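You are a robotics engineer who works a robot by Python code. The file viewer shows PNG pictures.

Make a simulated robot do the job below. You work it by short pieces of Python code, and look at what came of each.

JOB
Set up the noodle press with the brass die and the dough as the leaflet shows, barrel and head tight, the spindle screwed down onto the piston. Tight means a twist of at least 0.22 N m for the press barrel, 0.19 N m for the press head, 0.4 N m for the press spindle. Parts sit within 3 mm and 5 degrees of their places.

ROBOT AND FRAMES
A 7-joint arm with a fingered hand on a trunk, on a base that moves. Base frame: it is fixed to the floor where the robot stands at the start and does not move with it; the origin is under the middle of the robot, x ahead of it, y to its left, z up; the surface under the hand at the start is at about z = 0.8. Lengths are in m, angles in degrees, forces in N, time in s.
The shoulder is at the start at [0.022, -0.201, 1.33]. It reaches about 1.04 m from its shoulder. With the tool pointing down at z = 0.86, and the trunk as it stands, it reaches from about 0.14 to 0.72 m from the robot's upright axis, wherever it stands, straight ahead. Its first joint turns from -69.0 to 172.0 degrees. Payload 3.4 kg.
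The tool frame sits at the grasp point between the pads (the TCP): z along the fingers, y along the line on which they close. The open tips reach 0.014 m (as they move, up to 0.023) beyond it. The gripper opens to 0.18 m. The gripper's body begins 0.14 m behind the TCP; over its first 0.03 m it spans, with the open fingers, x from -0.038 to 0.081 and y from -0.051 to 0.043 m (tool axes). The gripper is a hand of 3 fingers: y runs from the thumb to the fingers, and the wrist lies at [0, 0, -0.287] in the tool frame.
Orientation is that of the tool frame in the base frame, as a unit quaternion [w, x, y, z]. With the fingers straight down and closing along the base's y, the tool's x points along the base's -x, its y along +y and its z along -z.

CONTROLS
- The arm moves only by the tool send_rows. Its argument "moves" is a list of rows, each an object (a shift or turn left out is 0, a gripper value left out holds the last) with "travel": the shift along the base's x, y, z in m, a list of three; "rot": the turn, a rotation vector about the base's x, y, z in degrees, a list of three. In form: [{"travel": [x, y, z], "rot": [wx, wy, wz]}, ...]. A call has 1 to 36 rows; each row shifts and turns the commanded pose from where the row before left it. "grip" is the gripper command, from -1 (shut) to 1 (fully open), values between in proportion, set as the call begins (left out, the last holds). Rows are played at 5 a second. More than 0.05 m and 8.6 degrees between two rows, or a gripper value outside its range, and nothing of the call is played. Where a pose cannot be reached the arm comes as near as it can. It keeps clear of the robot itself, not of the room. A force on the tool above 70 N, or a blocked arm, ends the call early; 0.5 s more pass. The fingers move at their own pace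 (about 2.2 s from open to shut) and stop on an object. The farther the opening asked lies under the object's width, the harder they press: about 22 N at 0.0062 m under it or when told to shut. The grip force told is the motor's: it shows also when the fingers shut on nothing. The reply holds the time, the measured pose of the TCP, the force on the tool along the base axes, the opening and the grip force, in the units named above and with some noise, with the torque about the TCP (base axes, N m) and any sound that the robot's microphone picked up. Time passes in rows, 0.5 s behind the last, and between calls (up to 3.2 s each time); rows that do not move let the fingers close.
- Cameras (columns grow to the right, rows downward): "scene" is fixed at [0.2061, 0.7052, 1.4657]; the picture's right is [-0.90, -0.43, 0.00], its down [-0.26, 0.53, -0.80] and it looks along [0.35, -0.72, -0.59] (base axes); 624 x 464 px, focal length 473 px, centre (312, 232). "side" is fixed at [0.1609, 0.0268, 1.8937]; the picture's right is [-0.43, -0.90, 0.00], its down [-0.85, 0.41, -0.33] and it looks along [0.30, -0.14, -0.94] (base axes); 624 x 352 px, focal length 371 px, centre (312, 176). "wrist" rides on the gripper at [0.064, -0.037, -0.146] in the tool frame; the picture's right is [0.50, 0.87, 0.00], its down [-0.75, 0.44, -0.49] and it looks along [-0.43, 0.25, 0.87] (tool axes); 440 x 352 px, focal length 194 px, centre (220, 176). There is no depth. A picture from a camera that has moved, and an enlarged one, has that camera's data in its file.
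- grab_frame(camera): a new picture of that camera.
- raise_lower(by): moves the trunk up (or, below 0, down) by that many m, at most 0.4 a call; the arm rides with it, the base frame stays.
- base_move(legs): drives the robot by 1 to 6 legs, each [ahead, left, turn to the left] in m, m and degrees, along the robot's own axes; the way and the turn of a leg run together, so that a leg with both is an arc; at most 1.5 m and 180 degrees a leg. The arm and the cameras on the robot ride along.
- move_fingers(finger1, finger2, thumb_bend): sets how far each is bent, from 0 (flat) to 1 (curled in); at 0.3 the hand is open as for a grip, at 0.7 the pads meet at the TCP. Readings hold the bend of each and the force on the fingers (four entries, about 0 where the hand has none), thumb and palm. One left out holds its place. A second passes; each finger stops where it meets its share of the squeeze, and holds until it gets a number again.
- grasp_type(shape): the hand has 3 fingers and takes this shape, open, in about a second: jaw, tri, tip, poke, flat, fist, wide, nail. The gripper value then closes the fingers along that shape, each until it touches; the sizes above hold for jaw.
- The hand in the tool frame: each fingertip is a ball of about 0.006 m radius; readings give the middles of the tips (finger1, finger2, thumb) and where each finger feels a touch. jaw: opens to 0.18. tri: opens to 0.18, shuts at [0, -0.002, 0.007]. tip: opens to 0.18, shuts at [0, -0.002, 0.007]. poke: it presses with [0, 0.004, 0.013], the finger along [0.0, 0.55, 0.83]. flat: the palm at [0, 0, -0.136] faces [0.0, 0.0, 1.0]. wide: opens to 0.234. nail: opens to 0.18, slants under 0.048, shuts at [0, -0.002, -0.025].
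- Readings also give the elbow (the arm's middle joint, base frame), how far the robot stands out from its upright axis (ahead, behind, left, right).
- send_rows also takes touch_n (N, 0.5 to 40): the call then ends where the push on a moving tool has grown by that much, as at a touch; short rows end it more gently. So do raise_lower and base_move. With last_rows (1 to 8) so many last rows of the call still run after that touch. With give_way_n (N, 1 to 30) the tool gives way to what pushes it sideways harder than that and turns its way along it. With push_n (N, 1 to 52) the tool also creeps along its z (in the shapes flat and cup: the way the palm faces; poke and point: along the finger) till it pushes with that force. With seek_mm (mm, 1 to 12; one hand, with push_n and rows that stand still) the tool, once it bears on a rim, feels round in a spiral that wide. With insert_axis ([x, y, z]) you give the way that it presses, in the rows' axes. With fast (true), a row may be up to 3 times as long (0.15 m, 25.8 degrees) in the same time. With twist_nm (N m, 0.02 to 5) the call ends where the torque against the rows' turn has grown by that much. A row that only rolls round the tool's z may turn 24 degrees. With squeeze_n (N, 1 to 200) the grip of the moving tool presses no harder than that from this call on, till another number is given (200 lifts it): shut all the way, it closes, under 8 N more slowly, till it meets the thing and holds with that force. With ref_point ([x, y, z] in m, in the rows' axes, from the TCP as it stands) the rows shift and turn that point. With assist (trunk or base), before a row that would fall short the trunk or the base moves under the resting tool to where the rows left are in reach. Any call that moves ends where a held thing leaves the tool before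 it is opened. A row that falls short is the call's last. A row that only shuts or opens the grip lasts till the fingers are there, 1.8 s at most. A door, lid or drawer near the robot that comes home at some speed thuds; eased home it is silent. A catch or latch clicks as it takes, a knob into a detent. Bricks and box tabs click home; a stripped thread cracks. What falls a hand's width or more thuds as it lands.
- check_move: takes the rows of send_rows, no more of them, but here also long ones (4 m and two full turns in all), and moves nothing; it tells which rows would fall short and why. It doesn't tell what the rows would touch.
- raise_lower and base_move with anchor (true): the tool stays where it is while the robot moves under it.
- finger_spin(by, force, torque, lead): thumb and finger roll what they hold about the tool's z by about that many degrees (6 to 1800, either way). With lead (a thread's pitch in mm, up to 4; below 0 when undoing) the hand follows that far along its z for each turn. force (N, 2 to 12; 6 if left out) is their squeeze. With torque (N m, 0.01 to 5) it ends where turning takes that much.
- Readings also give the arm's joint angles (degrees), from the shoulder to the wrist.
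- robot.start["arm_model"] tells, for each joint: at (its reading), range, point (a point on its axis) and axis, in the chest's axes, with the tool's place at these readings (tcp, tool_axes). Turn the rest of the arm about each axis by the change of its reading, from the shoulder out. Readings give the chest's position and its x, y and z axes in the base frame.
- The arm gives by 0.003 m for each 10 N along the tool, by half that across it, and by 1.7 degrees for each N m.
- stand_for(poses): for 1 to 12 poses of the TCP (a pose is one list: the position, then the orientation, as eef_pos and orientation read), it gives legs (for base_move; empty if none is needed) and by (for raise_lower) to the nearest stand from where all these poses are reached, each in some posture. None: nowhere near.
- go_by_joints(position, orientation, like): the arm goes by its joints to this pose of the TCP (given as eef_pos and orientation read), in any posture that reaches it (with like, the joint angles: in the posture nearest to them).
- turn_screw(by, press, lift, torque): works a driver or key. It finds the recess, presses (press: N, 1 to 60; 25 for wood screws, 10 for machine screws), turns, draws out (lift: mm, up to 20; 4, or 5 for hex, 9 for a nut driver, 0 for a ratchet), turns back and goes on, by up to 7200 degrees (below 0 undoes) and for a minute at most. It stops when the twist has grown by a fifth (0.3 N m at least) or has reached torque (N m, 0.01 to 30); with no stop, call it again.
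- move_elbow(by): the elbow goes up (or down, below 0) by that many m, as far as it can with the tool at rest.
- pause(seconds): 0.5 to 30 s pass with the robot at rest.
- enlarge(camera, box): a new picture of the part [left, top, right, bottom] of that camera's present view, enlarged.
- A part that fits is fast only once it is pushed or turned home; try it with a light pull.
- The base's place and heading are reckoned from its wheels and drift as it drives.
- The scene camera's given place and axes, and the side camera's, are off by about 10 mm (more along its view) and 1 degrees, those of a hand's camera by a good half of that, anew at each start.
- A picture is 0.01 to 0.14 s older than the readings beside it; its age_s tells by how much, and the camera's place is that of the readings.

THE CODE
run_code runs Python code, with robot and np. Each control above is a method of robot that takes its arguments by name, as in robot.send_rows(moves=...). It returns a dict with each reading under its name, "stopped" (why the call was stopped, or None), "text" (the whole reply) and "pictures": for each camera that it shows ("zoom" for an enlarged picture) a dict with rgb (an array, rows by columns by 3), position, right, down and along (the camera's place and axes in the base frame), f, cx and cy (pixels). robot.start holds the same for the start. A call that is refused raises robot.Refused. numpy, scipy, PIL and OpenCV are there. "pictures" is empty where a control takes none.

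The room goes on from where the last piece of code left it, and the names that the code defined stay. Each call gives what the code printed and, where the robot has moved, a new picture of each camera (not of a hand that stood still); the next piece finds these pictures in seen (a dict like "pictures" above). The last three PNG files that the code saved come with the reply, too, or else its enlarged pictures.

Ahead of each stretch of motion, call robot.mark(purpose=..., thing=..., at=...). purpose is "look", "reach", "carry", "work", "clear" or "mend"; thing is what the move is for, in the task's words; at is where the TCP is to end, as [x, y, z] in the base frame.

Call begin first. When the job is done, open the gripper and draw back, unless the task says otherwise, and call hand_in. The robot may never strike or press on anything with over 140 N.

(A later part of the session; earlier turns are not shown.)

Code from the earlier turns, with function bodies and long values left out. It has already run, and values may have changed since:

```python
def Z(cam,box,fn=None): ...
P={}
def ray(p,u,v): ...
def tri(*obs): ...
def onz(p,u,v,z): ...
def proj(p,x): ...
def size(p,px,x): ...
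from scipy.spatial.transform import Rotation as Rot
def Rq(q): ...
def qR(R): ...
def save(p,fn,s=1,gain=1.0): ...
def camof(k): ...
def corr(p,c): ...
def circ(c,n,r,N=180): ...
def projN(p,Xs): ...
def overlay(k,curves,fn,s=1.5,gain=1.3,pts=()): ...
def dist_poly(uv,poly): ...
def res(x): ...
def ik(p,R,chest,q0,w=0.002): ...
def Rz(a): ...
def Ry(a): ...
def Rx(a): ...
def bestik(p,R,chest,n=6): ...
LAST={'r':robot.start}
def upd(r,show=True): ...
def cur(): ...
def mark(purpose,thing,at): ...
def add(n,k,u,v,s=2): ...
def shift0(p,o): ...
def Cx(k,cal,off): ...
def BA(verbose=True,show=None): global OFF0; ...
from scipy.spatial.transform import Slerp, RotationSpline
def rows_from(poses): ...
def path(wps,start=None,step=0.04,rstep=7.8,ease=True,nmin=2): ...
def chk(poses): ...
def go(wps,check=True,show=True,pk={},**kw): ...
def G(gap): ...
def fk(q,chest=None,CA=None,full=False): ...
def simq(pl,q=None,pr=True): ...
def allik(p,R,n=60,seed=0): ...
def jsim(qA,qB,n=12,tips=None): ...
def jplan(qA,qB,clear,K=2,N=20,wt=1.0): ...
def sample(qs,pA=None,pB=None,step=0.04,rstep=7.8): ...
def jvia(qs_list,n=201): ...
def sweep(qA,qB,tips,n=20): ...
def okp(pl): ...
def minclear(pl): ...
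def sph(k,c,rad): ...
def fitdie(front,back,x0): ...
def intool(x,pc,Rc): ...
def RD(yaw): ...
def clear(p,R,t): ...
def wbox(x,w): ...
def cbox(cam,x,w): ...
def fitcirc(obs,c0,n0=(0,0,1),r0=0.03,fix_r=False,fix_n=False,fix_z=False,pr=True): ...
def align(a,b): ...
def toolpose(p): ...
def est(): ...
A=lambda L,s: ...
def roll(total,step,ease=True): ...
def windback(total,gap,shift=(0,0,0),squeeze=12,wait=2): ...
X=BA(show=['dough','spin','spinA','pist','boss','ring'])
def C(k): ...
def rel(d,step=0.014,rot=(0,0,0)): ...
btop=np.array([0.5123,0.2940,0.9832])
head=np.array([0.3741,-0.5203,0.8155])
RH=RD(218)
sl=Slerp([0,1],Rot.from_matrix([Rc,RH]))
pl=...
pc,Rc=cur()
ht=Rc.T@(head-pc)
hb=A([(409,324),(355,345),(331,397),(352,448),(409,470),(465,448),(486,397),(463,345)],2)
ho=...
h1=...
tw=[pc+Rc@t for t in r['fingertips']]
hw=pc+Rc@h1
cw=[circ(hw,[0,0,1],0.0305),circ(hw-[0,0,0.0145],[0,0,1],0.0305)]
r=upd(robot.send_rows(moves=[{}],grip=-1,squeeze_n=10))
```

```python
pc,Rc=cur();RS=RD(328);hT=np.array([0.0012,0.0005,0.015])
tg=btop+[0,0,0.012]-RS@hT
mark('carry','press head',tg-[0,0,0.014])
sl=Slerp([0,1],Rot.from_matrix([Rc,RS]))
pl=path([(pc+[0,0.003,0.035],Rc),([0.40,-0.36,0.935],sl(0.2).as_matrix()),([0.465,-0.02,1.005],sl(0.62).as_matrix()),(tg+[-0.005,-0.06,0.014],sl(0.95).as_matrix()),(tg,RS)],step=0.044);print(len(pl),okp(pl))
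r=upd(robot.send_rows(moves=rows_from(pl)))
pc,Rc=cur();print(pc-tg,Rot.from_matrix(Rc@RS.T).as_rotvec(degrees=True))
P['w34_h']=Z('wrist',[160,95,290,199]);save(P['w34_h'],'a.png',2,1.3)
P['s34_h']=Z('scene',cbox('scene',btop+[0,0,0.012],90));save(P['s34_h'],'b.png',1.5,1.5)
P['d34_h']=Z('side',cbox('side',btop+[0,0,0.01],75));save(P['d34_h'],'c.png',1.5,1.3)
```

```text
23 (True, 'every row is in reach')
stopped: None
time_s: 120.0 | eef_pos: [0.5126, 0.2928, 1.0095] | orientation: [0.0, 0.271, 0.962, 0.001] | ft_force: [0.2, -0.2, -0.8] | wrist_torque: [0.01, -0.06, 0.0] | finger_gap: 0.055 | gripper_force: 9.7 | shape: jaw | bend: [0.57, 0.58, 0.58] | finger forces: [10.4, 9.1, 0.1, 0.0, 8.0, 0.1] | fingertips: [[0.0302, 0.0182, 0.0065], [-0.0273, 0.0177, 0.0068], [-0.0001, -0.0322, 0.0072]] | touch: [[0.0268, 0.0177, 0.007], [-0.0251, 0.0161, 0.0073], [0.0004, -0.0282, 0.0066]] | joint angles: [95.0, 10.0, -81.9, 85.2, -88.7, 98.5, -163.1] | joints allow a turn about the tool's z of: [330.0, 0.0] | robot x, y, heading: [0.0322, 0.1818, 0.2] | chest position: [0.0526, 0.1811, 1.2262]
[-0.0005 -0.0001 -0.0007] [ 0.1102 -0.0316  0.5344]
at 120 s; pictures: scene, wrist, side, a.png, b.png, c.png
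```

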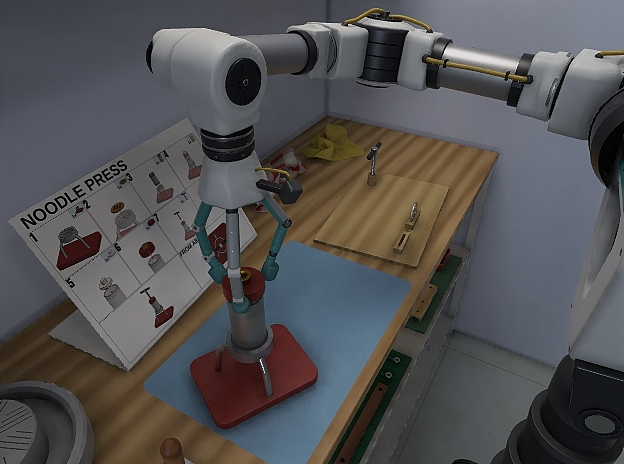

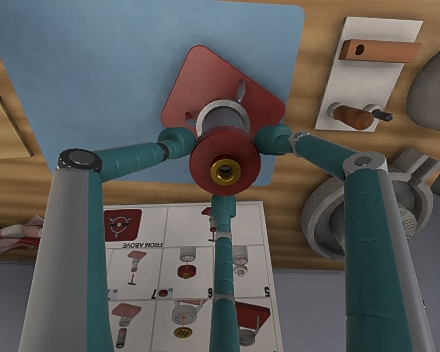

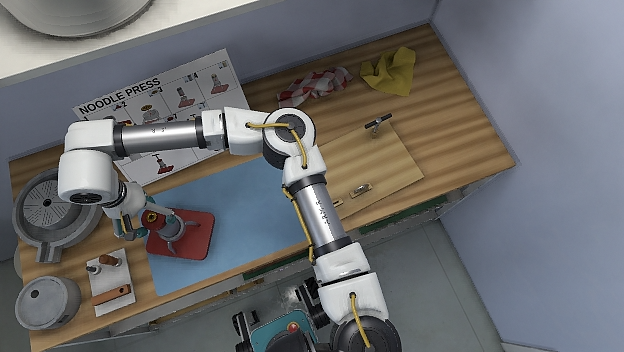

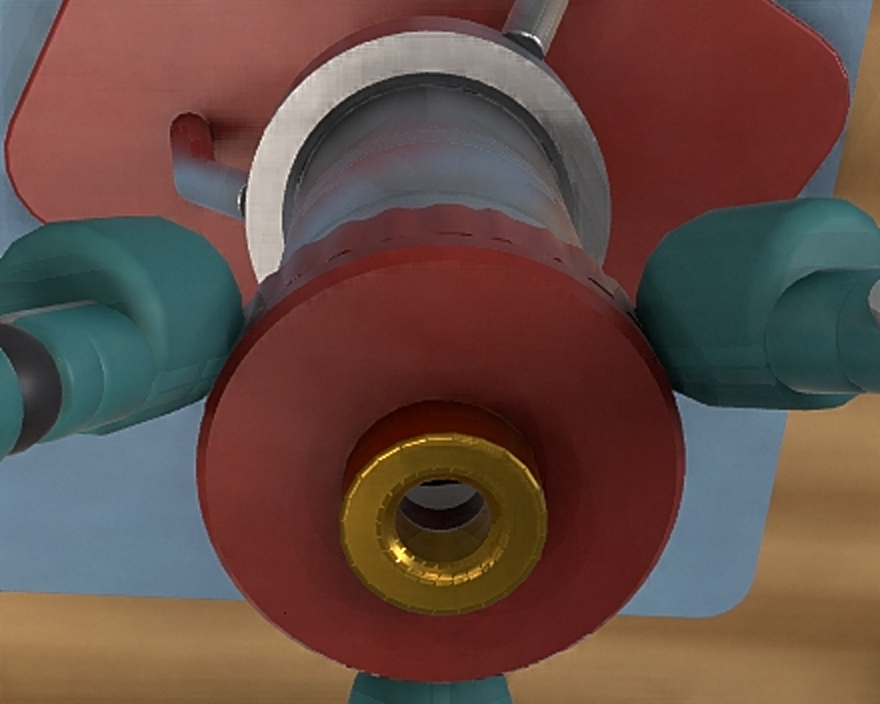

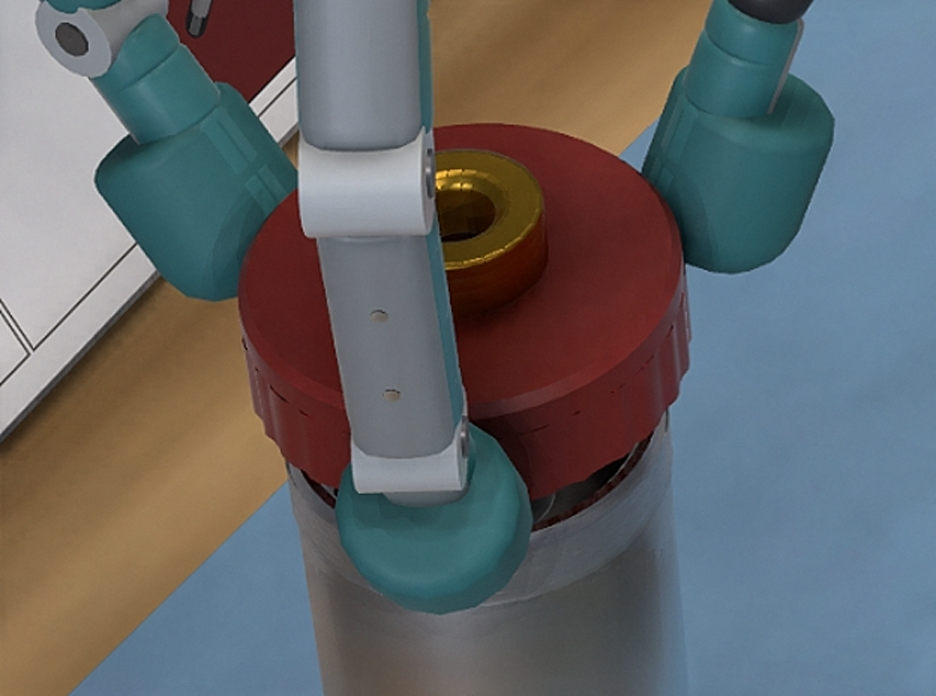

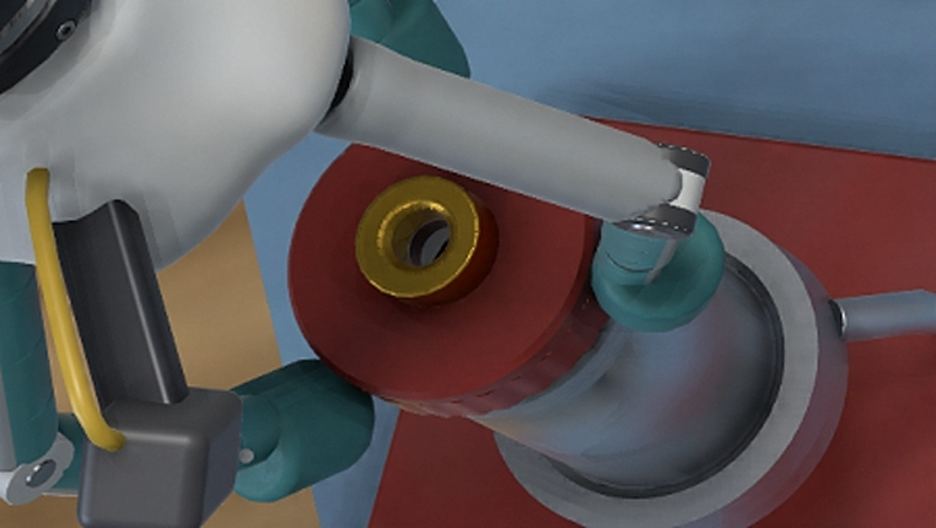

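```python
obs={'w34_h':[(A([(440,246),(340,268),(255,330),(205,420),(198,480),(225,570),(290,640),(370,676),(440,683),(530,668),(620,612),(675,530),(685,460),(660,360),(600,295),(520,256)],2),0,0.0301),(A([(443,432),(380,455),(343,505),(345,550),(385,598),(443,614),(505,597),(543,550),(545,500),(505,452)],2),0.0125,0.0122)],
's34_h':[(A([(239,290),(250,340),(290,383),(340,407),(480,418),(560,398),(635,350),(678,290),(684,250),(665,200),(245,255),(280,205)],1.5),0,0.0301),(A([(460,150),(505,157),(535,180),(542,205),(525,240),(490,262),(450,270)],1.5),0.0125,0.0122)],
'd34_h':[(A([(289,270),(300,205),(335,160),(300,330),(335,372),(400,400),(470,398),(540,360),(585,300),(598,240)],1.5),0,0.0301),(A([(430,176),(385,192),(357,235),(370,280),(410,299),(455,281),(481,235),(468,192)],1.5),0.0125,0.0122)]}
wr=A([(430,30),(350,48),(285,97),(250,170),(248,235),(500,43),(565,90),(603,160),(610,215)],2)
for ks in (['w34_h'],['s34_h','d34_h']):
    print(ks);cb,nb,_=fitcirc({k:obs[k] for k in ks},btop+[0,0,0.026])
fitcirc({'w34_h':wr},np.array([0.512,0.294,0.8962]),r0=0.0365,fix_n=True,fix_z=True)
fitcirc({'w34_h@t':obs['w34_h']},np.array([0,0,0.0]),n0=(0,0,-1))
```

```text
['w34_h']
c [0.512  0.2922 1.0066] n [-0.0285  0.003   0.9996] r 0.03 rms 0.27
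['s34_h', 'd34_h']
c [0.5124 0.2931 1.0089] n [ 0.0081 -0.0325  0.9994] r 0.03 rms 0.3
c [0.5102 0.2921 0.8962] n [0. 0. 1.] r 0.0359 rms 0.13
c [0.0002 0.0024 0.0016] n [ 0.025  -0.0089 -0.9996] r 0.03 rms 0.27
at 120 s; pictures: none, as the robot has not moved
```

```python
r=upd(robot.send_rows(moves=[{'travel':[-0.0002,0.0003,-0.003]},{'travel':[0,0,-0.004]},{'travel':[0,0,-0.002]}]+[{'travel':[0,0,-0.0015]}]*10,touch_n=4))
P['w35_h']=Z('wrist',[160,95,290,199]);save(P['w35_h'],'a.png',2,1.3)
P['s35_h']=Z('scene',cbox('scene',btop+[0,0,0.005],90));save(P['s35_h'],'b.png',1.5,1.5)
```

```text
stopped: stopped in row 11: the force on the tool changed by as much as was asked; the commanded pose now lies on the row's line, as far along as the tool got
time_s: 122.7 | eef_pos: [0.5127, 0.2947, 0.9947] | orientation: [0.0, 0.271, 0.962, 0.002] | ft_force: [2.0, 1.4, 0.6] | wrist_torque: [0.05, -0.02, 0.07] | finger_gap: 0.0547 | gripper_force: 9.3 | shape: jaw | bend: [0.57, 0.58, 0.58] | finger forces: [10.9, 10.7, 0.0, 0.1, 7.3, 0.0] | fingertips: [[0.0284, 0.0185, 0.0068], [-0.0273, 0.0177, 0.0068], [-0.0001, -0.0322, 0.0072]] | touch: [[0.0259, 0.0169, 0.0066], [-0.0246, 0.0158, 0.0076], [0.0003, -0.028, 0.0067]] | joint angles: [93.9, 10.3, -82.6, 85.8, -89.7, 97.4, -162.9] | joints allow a turn about the tool's z of: [330.0, 0.0] | robot x, y, heading: [0.0321, 0.1818, 0.2] | chest position: [0.0525, 0.1814, 1.2262] | stopped in row 11: the force on the tool changed by as much as was asked; the commanded pose now lies on the row's line, as far along as the tool got
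at 123 s; pictures: scene, wrist, side, a.png, b.png
```

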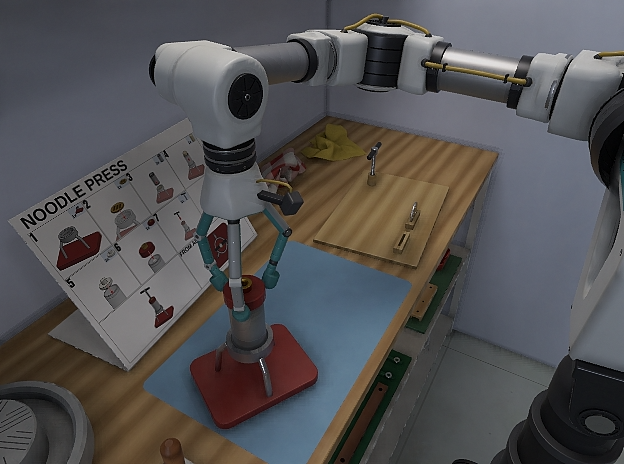

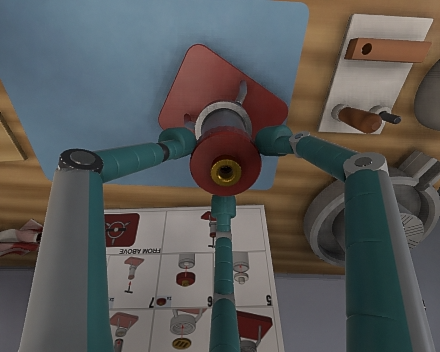

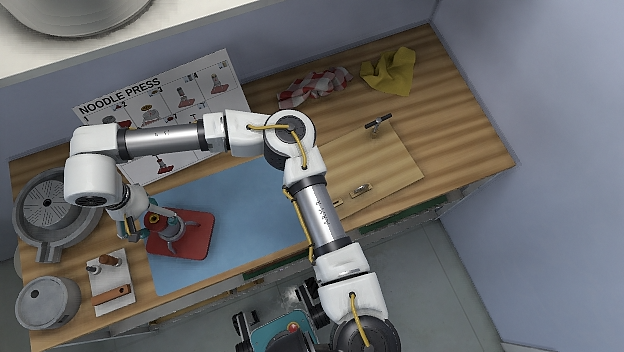

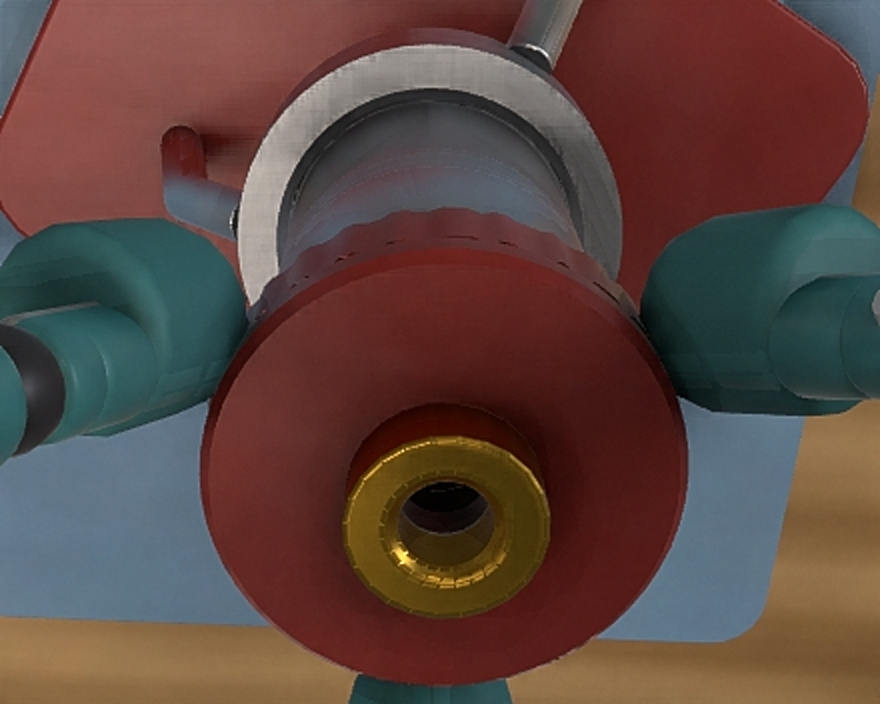

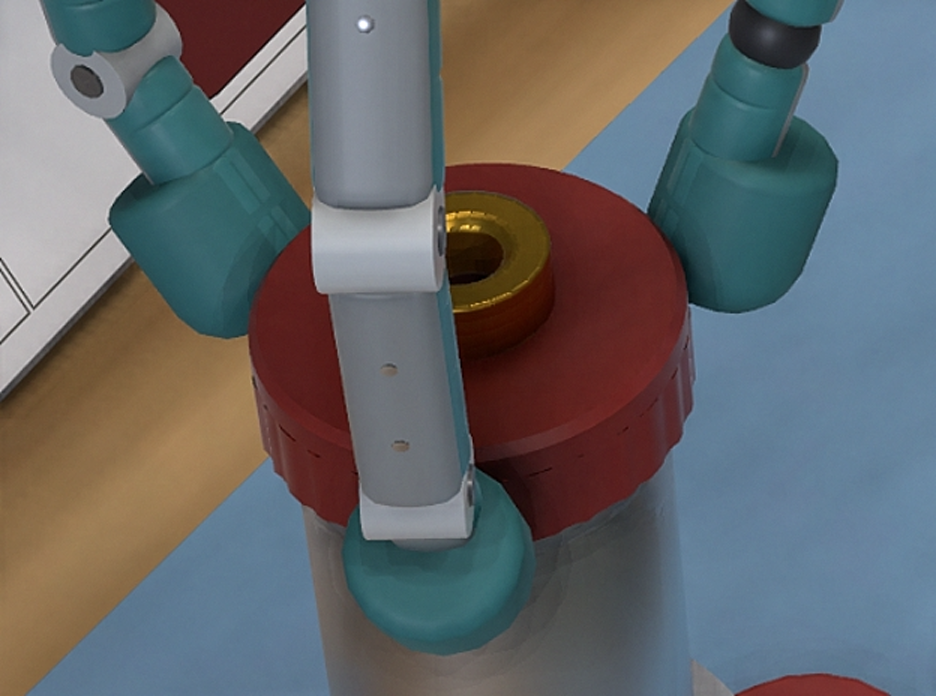

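```python
mark('work','press head',[0.5125,0.2945,0.988])
z0=cur()[0][2];q0=LAST['r']['joint angles'][6]
rows=roll(324,13);rows[0]['travel']=[0.0003,0.0002,0]
r=upd(robot.send_rows(moves=rows,push_n=3,twist_nm=0.15,squeeze_n=10))
print('sank',z0-cur()[0][2],'turned',r['joint angles'][6]-q0)
P['s36_h']=Z('scene',cbox('scene',btop+[0,0,0.005],90));save(P['s36_h'],'b.png',1.5,1.5)
```

```text
stopped: None
time_s: 128.4 | eef_pos: [0.5128, 0.2939, 0.99] | orientation: [-0.002, -0.035, 0.999, 0.002] | ft_force: [2.1, 2.3, 2.8] | wrist_torque: [-0.02, -0.05, 0.04] | finger_gap: 0.0556 | gripper_force: 9.9 | shape: jaw | bend: [0.58, 0.58, 0.58] | finger forces: [11.0, 10.1, 0.0, 0.0, 7.6, 0.1] | fingertips: [[0.0291, 0.0193, 0.0057], [-0.0278, 0.0193, 0.0073], [-0.0001, -0.0322, 0.0072]] | touch: [[0.0257, 0.0172, 0.0065], [-0.0244, 0.0169, 0.0067], [0.0005, -0.0283, 0.0062]] | joint angles: [94.3, 10.4, -83.6, 85.4, -89.0, 96.6, 161.2] | joints allow a turn about the tool's z of: [10.0, -330.0] | robot x, y, heading: [0.0322, 0.1818, 0.2] | chest position: [0.0527, 0.181, 1.2251]
sank 0.0047000000000000375 turned 324.1
at 128 s; pictures: scene, wrist, side, b.png
```

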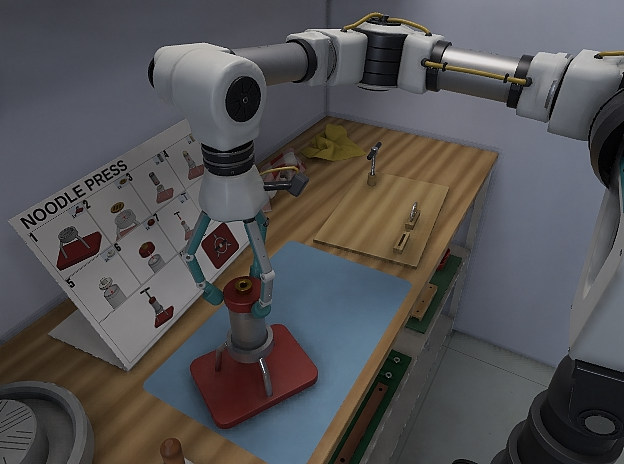

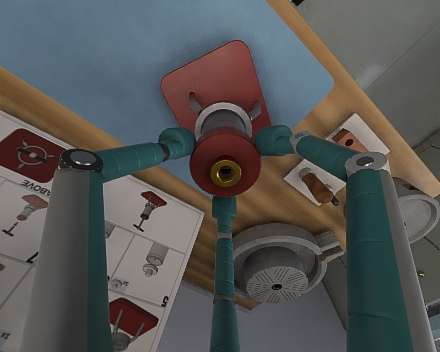

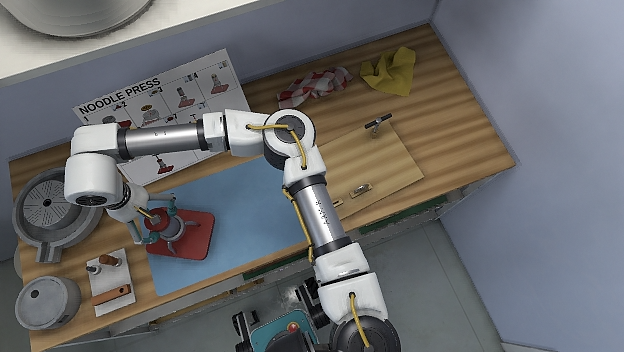

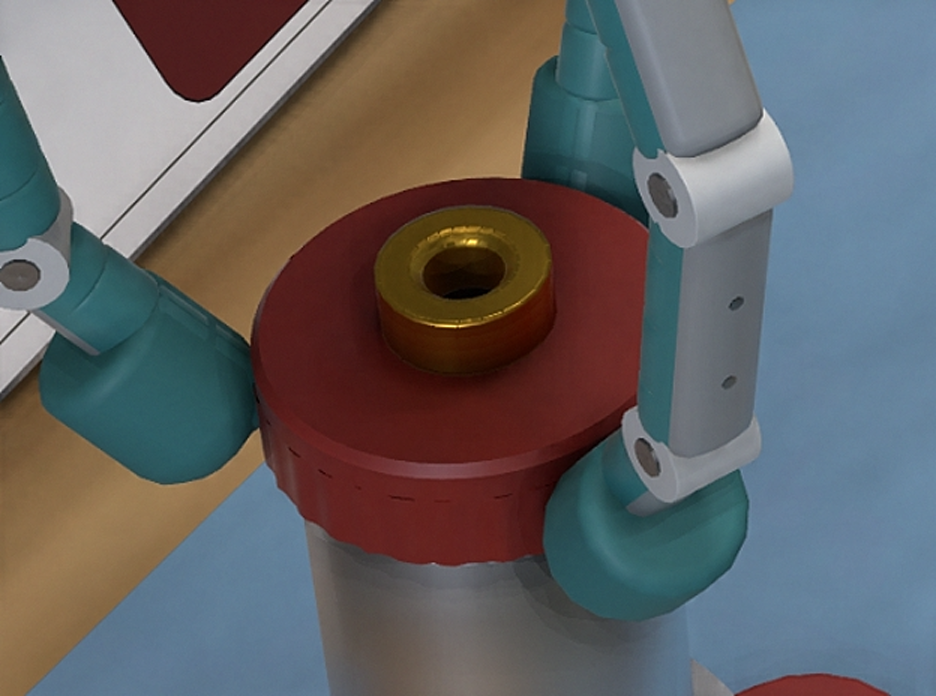

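```python
def stroke(back,gap,fwd,step,twist,squeeze=10,shift=(0,0,0),push=3):
    windback(back,gap,shift)
    r=upd(robot.send_rows(moves=[{}],grip=-1,squeeze_n=squeeze),False)
    print('grip',r['fingertips'],r['finger forces'],r.get('mean force'))
    z0=cur()[0][2];q0=LAST['r']['joint angles'][6]
    r=upd(robot.send_rows(moves=roll(fwd,step),push_n=push,twist_nm=twist))
    print('sank',z0-cur()[0][2],'turned',r['joint angles'][6]-q0);return r
r=stroke(324,0.076,324,10,0.14)
P['s37_h']=Z('scene',cbox('scene',btop+[0,0,0.005],90));save(P['s37_h'],'b.png',1.5,1.5)
```

```text
back: None [0.5111, 0.2935, 0.9901] [-0.001, 0.273, 0.962, -0.001] [93.7, 10.0, -83.0, 85.4, -89.7, 97.3, -162.8] [0.3, -0.7, 0.3]
grip [[0.0307, 0.0183, 0.0072], [-0.0288, 0.0154, 0.007], [-0.0003, -0.0321, 0.0071]] [8.7, 8.4, 0.1, 0.0, 8.2, 0.1] [-0.19, 0.14, -0.06]
stopped: None
time_s: 142.9 | eef_pos: [0.5141, 0.2936, 0.9874] | orientation: [0.001, -0.035, 0.999, 0.003] | ft_force: [3.1, 0.5, 3.9] | wrist_torque: [0.04, -0.03, 0.04] | finger_gap: 0.0553 | gripper_force: 9.6 | shape: jaw | bend: [0.57, 0.58, 0.58] | finger forces: [9.6, 9.5, 0.1, 0.1, 8.8, 0.0] | fingertips: [[0.0309, 0.0178, 0.0074], [-0.0291, 0.0185, 0.0071], [0.0002, -0.0307, 0.0066]] | touch: [[0.0272, 0.017, 0.0065], [-0.0253, 0.0162, 0.0069], [0.0002, -0.0269, 0.0063]] | joint angles: [93.6, 10.5, -83.4, 85.8, -89.8, 96.4, 161.4] | joints allow a turn about the tool's z of: [10.0, -330.0] | robot x, y, heading: [0.0322, 0.1818, 0.2] | chest position: [0.0519, 0.1806, 1.2246]
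sank 0.0016999999999999238 turned 324.1
at 143 s; pictures: scene, wrist, side, b.png
```

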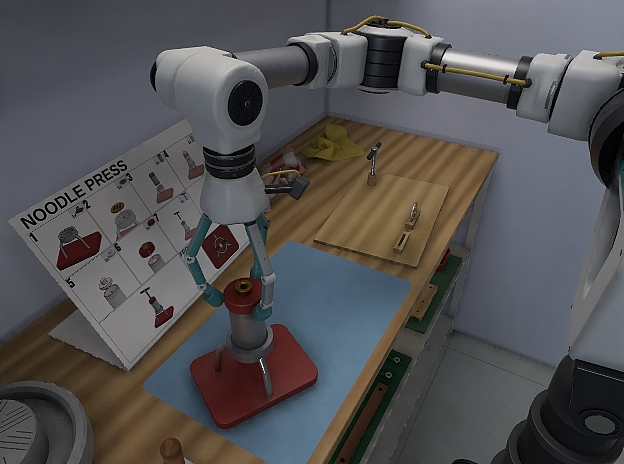

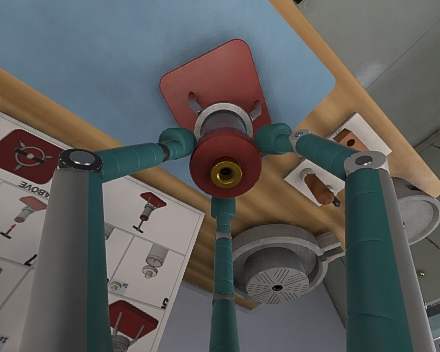

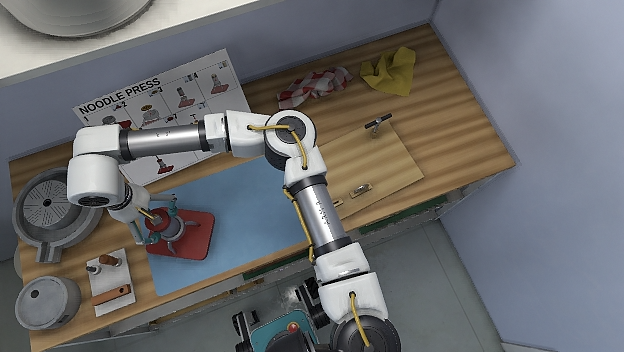

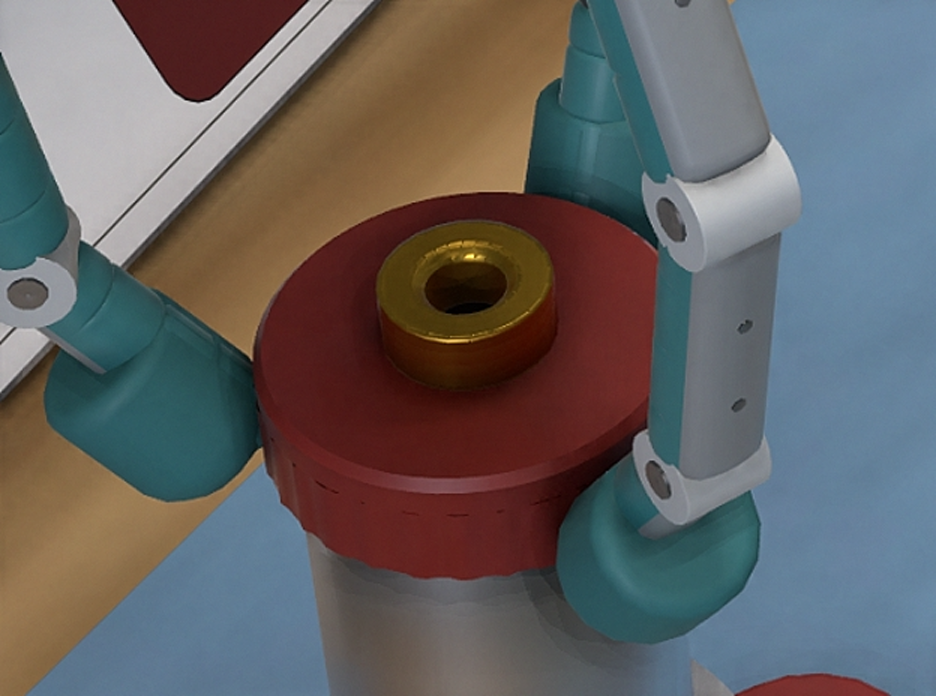

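```python
r=stroke(250,0.076,240,7.2,0.13,shift=(0.0004,0,0))
P['s38_h']=Z('scene',cbox('scene',btop+[0,0,0.005],90));save(P['s38_h'],'b.png',1.5,1.5)
```

```text
back: None [0.5126, 0.2928, 0.9859] [-0.002, 0.798, 0.602, 0.0] [93.4, 10.3, -83.4, 85.6, -89.9, 96.7, -88.8] [0.0, 0.3, 0.6]
grip [[0.03, 0.0177, 0.0069], [-0.027, 0.0153, 0.007], [0.0001, -0.0338, 0.0073]] [8.3, 7.7, 0.0, 0.0, 10.2, 0.0] [-0.39, -0.18, -0.19]
stopped: stopped in row 34: the torque grew by the amount asked; the commanded pose is now the measured one
time_s: 157.1 | eef_pos: [0.514, 0.2958, 0.9835] | orientation: [-0.001, -0.129, 0.992, 0.004] | ft_force: [0.6, 2.8, 0.1] | wrist_torque: [-0.03, 0.04, 0.11] | finger_gap: 0.0552 | gripper_force: 10.0 | shape: jaw | bend: [0.57, 0.59, 0.58] | finger forces: [9.5, 8.6, 0.0, 0.1, 9.8, 0.1] | fingertips: [[0.0318, 0.0163, 0.0063], [-0.0256, 0.0178, 0.0072], [0.0007, -0.0331, 0.0068]] | touch: [[0.0286, 0.0153, 0.007], [-0.0233, 0.0161, 0.0066], [0.0007, -0.0293, 0.0078]] | joint angles: [92.9, 10.3, -83.2, 85.3, -90.3, 96.4, 150.0] | joints allow a turn about the tool's z of: [20.0, -320.0] | robot x, y, heading: [0.0322, 0.1818, 0.2] | chest position: [0.0539, 0.1826, 1.2257] | stopped in row 34: the torque grew by the amount asked; the commanded pose is now the measured one
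sank 0.0021999999999999797 turned 238.6
at 157 s; pictures: scene, wrist, side, b.png
```

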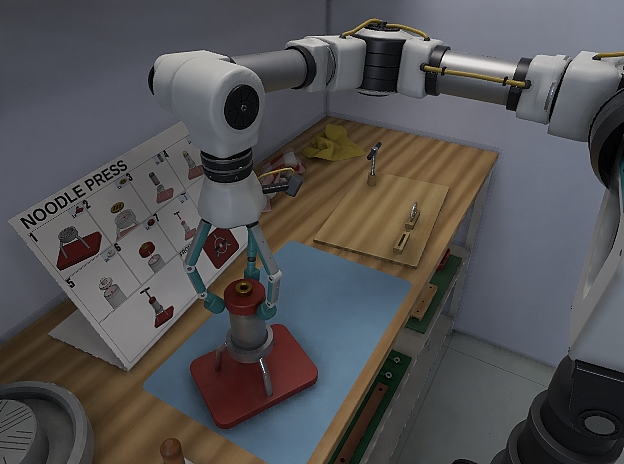

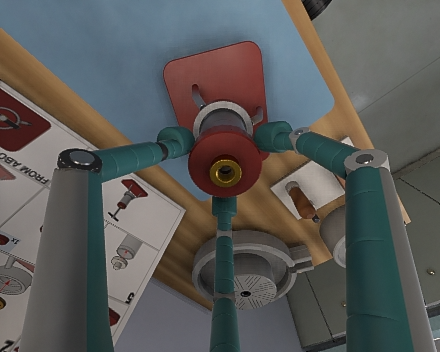

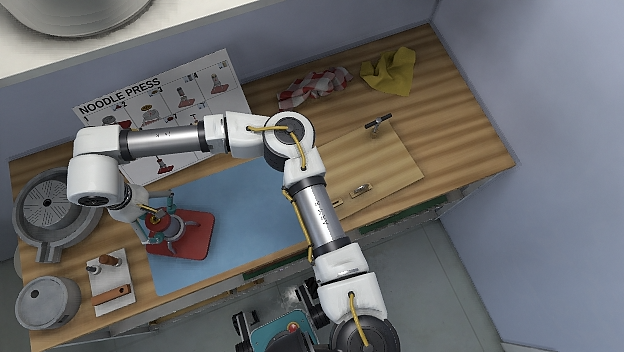

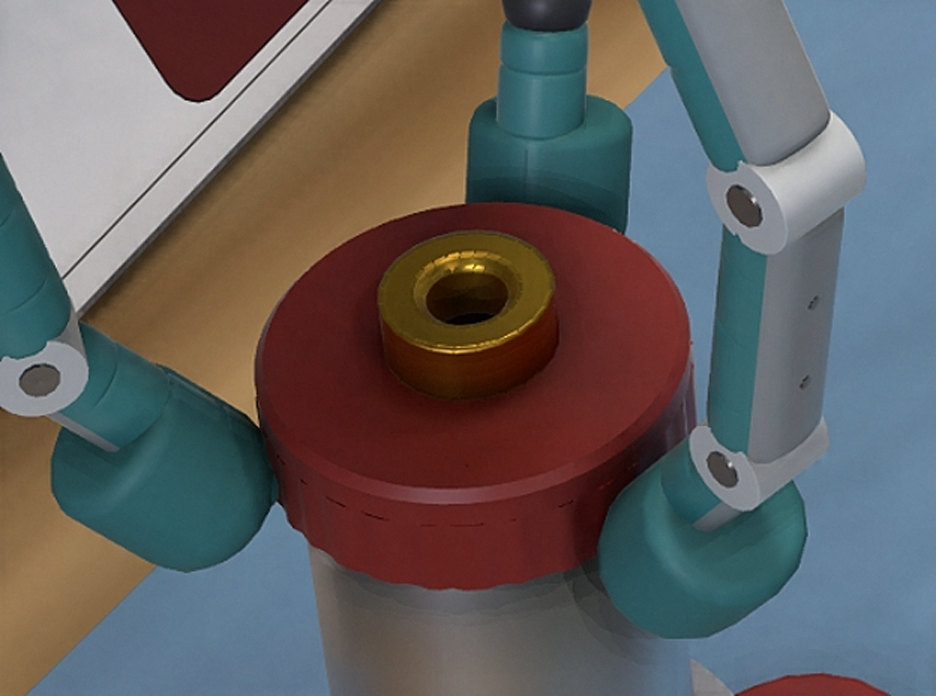

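```python
q0=LAST['r']['joint angles'][6]
r=upd(robot.send_rows(moves=roll(18,1.5,ease=False),twist_nm=0.2))
print('turned',r['joint angles'][6]-q0)
P['s39_h']=Z('scene',cbox('scene',btop+[0,0,0.005],90));save(P['s39_h'],'b.png',1.5,1.5)
P['s39_sp']=Z('scene',cbox('scene',X['spin']-[0,0,0.05],70));save(P['s39_sp'],'a.png',1.5,1.6)
P['d39_sp']=Z('side',cbox('side',X['spin']-[0,0,0.03],60));save(P['d39_sp'],'c.png',1.5,1.4)
```

```text
stopped: stopped in row 9: the torque grew by the amount asked; the commanded pose is now the measured one
time_s: 160.9 | eef_pos: [0.5137, 0.2954, 0.9835] | orientation: [-0.002, -0.038, 0.999, 0.004] | ft_force: [0.1, 2.2, -0.2] | wrist_torque: [-0.09, 0.0, 0.33] | finger_gap: 0.055 | gripper_force: 10.2 | shape: jaw | bend: [0.57, 0.59, 0.58] | finger forces: [9.2, 9.6, 0.0, 0.0, 10.0, 0.0] | fingertips: [[0.0316, 0.0185, 0.0066], [-0.0272, 0.016, 0.0069], [0.0007, -0.0331, 0.0068]] | touch: [[0.0267, 0.0163, 0.0071], [-0.0237, 0.0139, 0.0074], [0.0012, -0.029, 0.0069]] | joint angles: [92.9, 10.3, -83.2, 85.3, -90.3, 96.4, 160.5] | joints allow a turn about the tool's z of: [10.0, -330.0] | robot x, y, heading: [0.0322, 0.1818, 0.2] | chest position: [0.0539, 0.1821, 1.2257] | stopped in row 9: the torque grew by the amount asked; the commanded pose is now the measured one
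turned 10.5
at 161 s; pictures: scene, wrist, side, b.png, a.png, c.png
```

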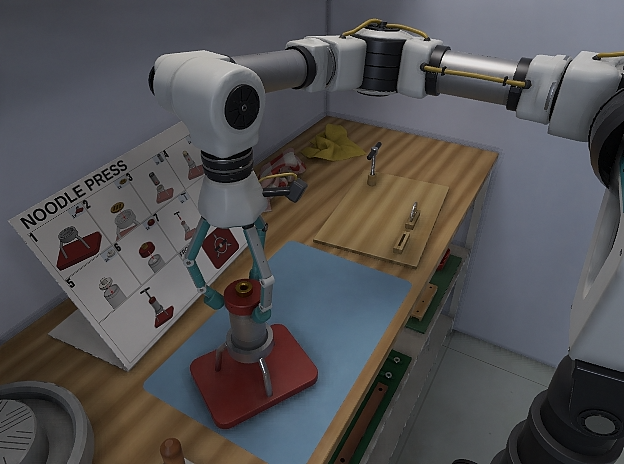

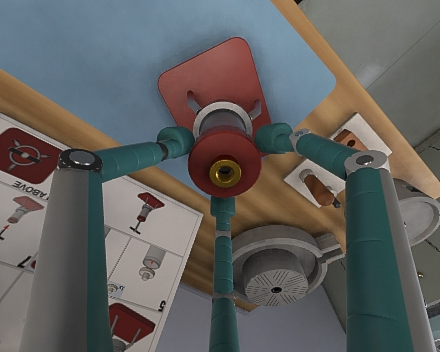

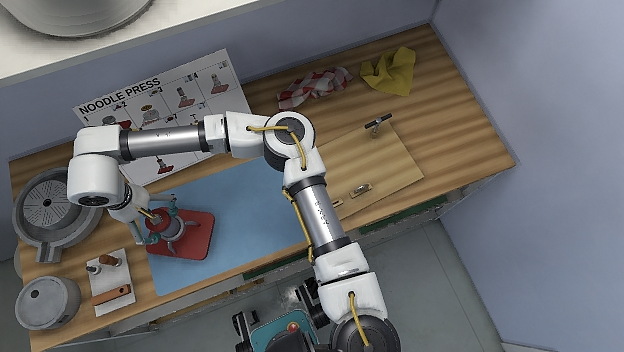

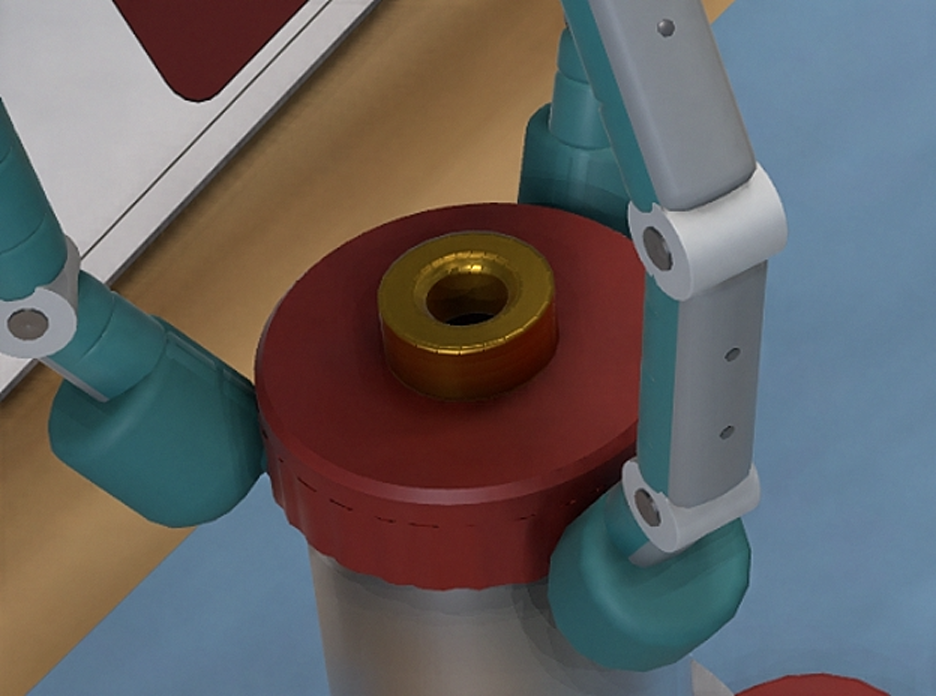

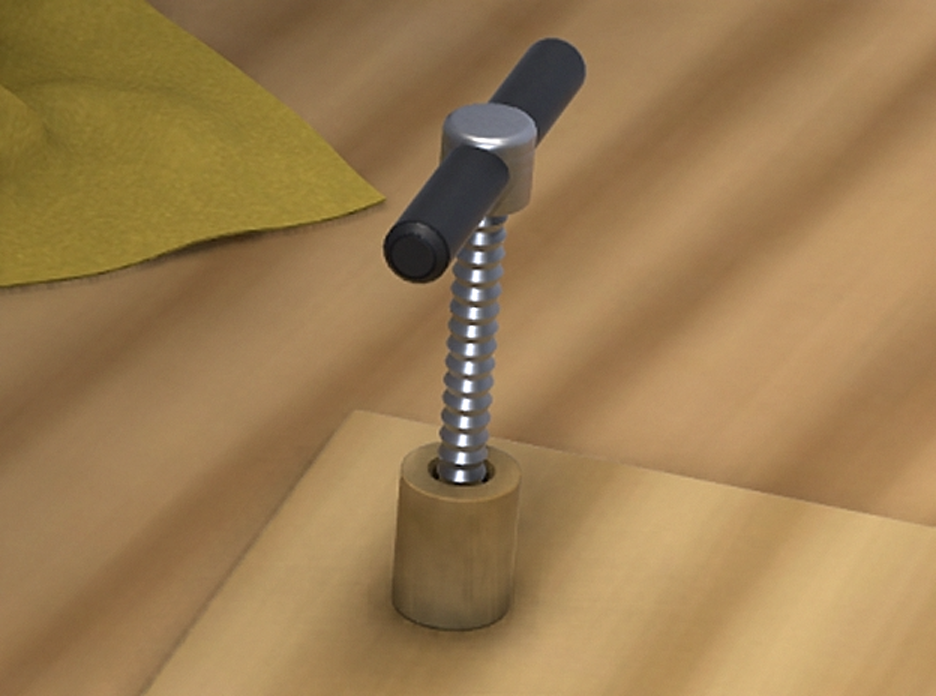

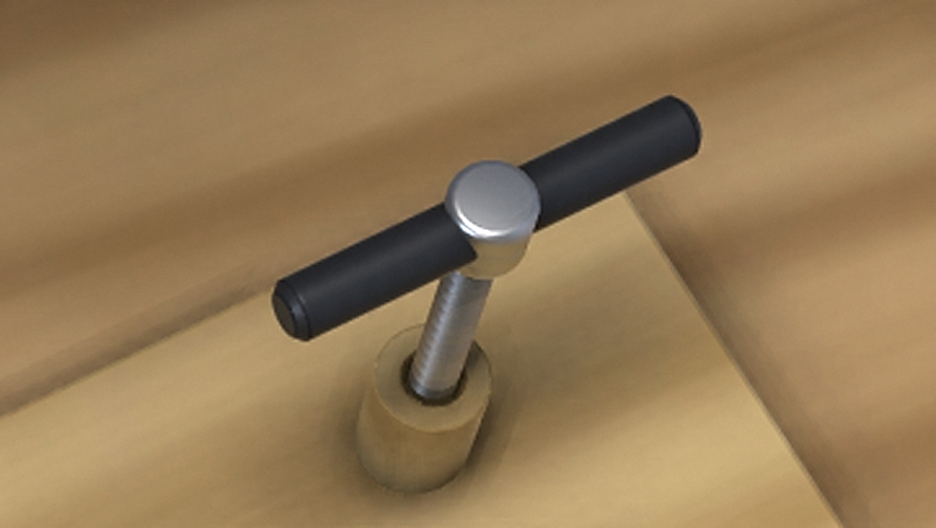

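```python
s=C('s39_sp');d=C('d39_sp');sp=X['spin']
def sz(p,px,x): return round(size(p,px/1.5,x),4)
print('hub D',sz(s,93,sp),sz(d,94,sp),'bar D',sz(s,64,sp),sz(d,66,sp),'shaft',sz(s,52,sp),sz(s,38,sp),'holder D',sz(s,121,sp),'hole',sz(s,66,sp))
ht_,_=tri((s,461/1.5,471/1.5),(d,434/1.5,376/1.5),(C('w12_spin'),481/2,248/2),(C('w1_spin'),420/2,166/2));print('holder top',ht_,_)
print('hub top',tri((s,490/1.5,124/1.5),(d,493/1.5,197/1.5)),sp)
print('end A',tri((s,414/1.5,254/1.5),(d,285/1.5,313/1.5)),X['spinA'])
print('end B',onz(d,693/1.5,121/1.5,0.9071),onz(C('w1_spin'),138/2,327/2,0.9071),onz(C('w1_spin'),550/2,464/2,0.9071))
# pitch from the scene picture
def zon(p,u,v,xy):
    o,dd=ray(p,u,v);t=((np.array(xy)-o[:2])@dd[:2])/(dd[:2]@dd[:2]);return (o+dd*t)[2]
print('pitch',(zon(s,480/1.5,240/1.5,sp[:2])-zon(s,463/1.5,452/1.5,sp[:2]))/11)
print('hub bottom',zon(s,485/1.5,197/1.5,sp[:2]))
print('boss',zon(C('s39_h'),467/1.5,290/1.5,[0.5125,0.2935]),'hole D',sz(C('s39_h'),80,btop),'chamfer',sz(C('s39_h'),105,btop))
```

```text
hub D 0.0178 0.0179 bar D 0.0123 0.0125 shaft 0.01 0.0073 holder D 0.0232 hole 0.0127
holder top [ 0.5485 -0.3694  0.8383] [0.0002, 0.0001, 0.0005, 0.0006]
hub top (array([ 0.5489, -0.3691,  0.914 ]), [0.0002, 0.0002]) [ 0.5487 -0.3689  0.9149]
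end A (array([ 0.547 , -0.3242,  0.9075]), [0.0, 0.0]) [ 0.5469 -0.3251  0.9071]
end B [ 0.5496 -0.4145  0.9071] [ 0.5509 -0.4137  0.9071] [ 0.5472 -0.3251  0.9071]
pitch 0.004243417015017585
hub bottom 0.8986362618898331
boss 0.9991828740719745 hole D 0.011 chamfer 0.0145
at 161 s; pictures: none, as the robot has not moved
```

```python
spin=np.array([0.5488,-0.3690,0.9071]);pc,Rc=cur();RSp=RD(152.2)
sl=Slerp([0,1],Rot.from_matrix([Rc,RSp]))
pl=path([(pc+[0,0,0.03],sl(0.02).as_matrix()),([0.517,0.23,1.035],sl(0.14).as_matrix()),([0.533,-0.08,1.015],sl(0.6).as_matrix()),(spin+[0,0.015,0.065],sl(0.97).as_matrix()),(spin+[0,0,0.042],RSp)],step=0.045,rstep=8.2)
print(len(pl),okp(pl+[(spin,RSp)]))
mark('clear','press head',pc+[0,0,0.03])
r=upd(robot.send_rows(moves=[{}],grip=G(0.074),squeeze_n=20),False);print(r['finger_gap'],r['wrist_torque'],r['eef_pos'])
mark('reach','press spindle',spin+[0,0,0.0077])
r=upd(robot.send_rows(moves=rows_from(pl)))
pc,Rc=cur()
P['w40_sp']=Z('wrist',[150,85,300,205])
sT=Rc.T@(spin-pc);print(sT)
overlay('w40_sp@t',[circ([0,0,sT[2]-0.0076],[0,0,1],0.008),np.array([[0.0225,0.039,sT[2]],[-0.0225,-0.039,sT[2]]])],'a.png',2,1.2)
P['s40_h']=Z('scene',cbox('scene',btop+[0,0,0.005],90));P['d40_h']=Z('side',cbox('side',btop+[0,0,0.005],60));save(P['s40_h'],'b.png',1.5,1.5);save(P['d40_h'],'c.png',1.5,1.4)
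```

```text
21 (True, 'every row is in reach')
0.0739 [0.04, 0.0, 0.01] [0.5147, 0.2943, 0.9823]
stopped: None
time_s: 167.1 | eef_pos: [0.5498, -0.369, 0.9472] | orientation: [0.001, 0.97, -0.242, -0.002] | ft_force: [0.2, 0.8, 0.8] | wrist_torque: [-0.01, 0.02, -0.02] | finger_gap: 0.074 | gripper_force: 0.1 | shape: jaw | bend: [0.53, 0.54, 0.54] | finger forces: [0.0, 0.0, 0.0, 0.0, 0.0, 0.0] | fingertips: [[0.0371, 0.0209, 0.0066], [-0.0379, 0.0218, 0.0061], [0.0, -0.0427, 0.0068]] | joint angles: [83.1, 75.7, -75.1, 74.1, -94.3, 94.8, -64.0] | joints allow a turn about the tool's z of: [230.0, -100.0] | robot x, y, heading: [0.0322, 0.1818, 0.2] | chest position: [0.0506, 0.1761, 1.2266]
[-0.0007  0.0004  0.0401]
at 167 s; pictures: scene, wrist, side, a.png, b.png, c.png
```

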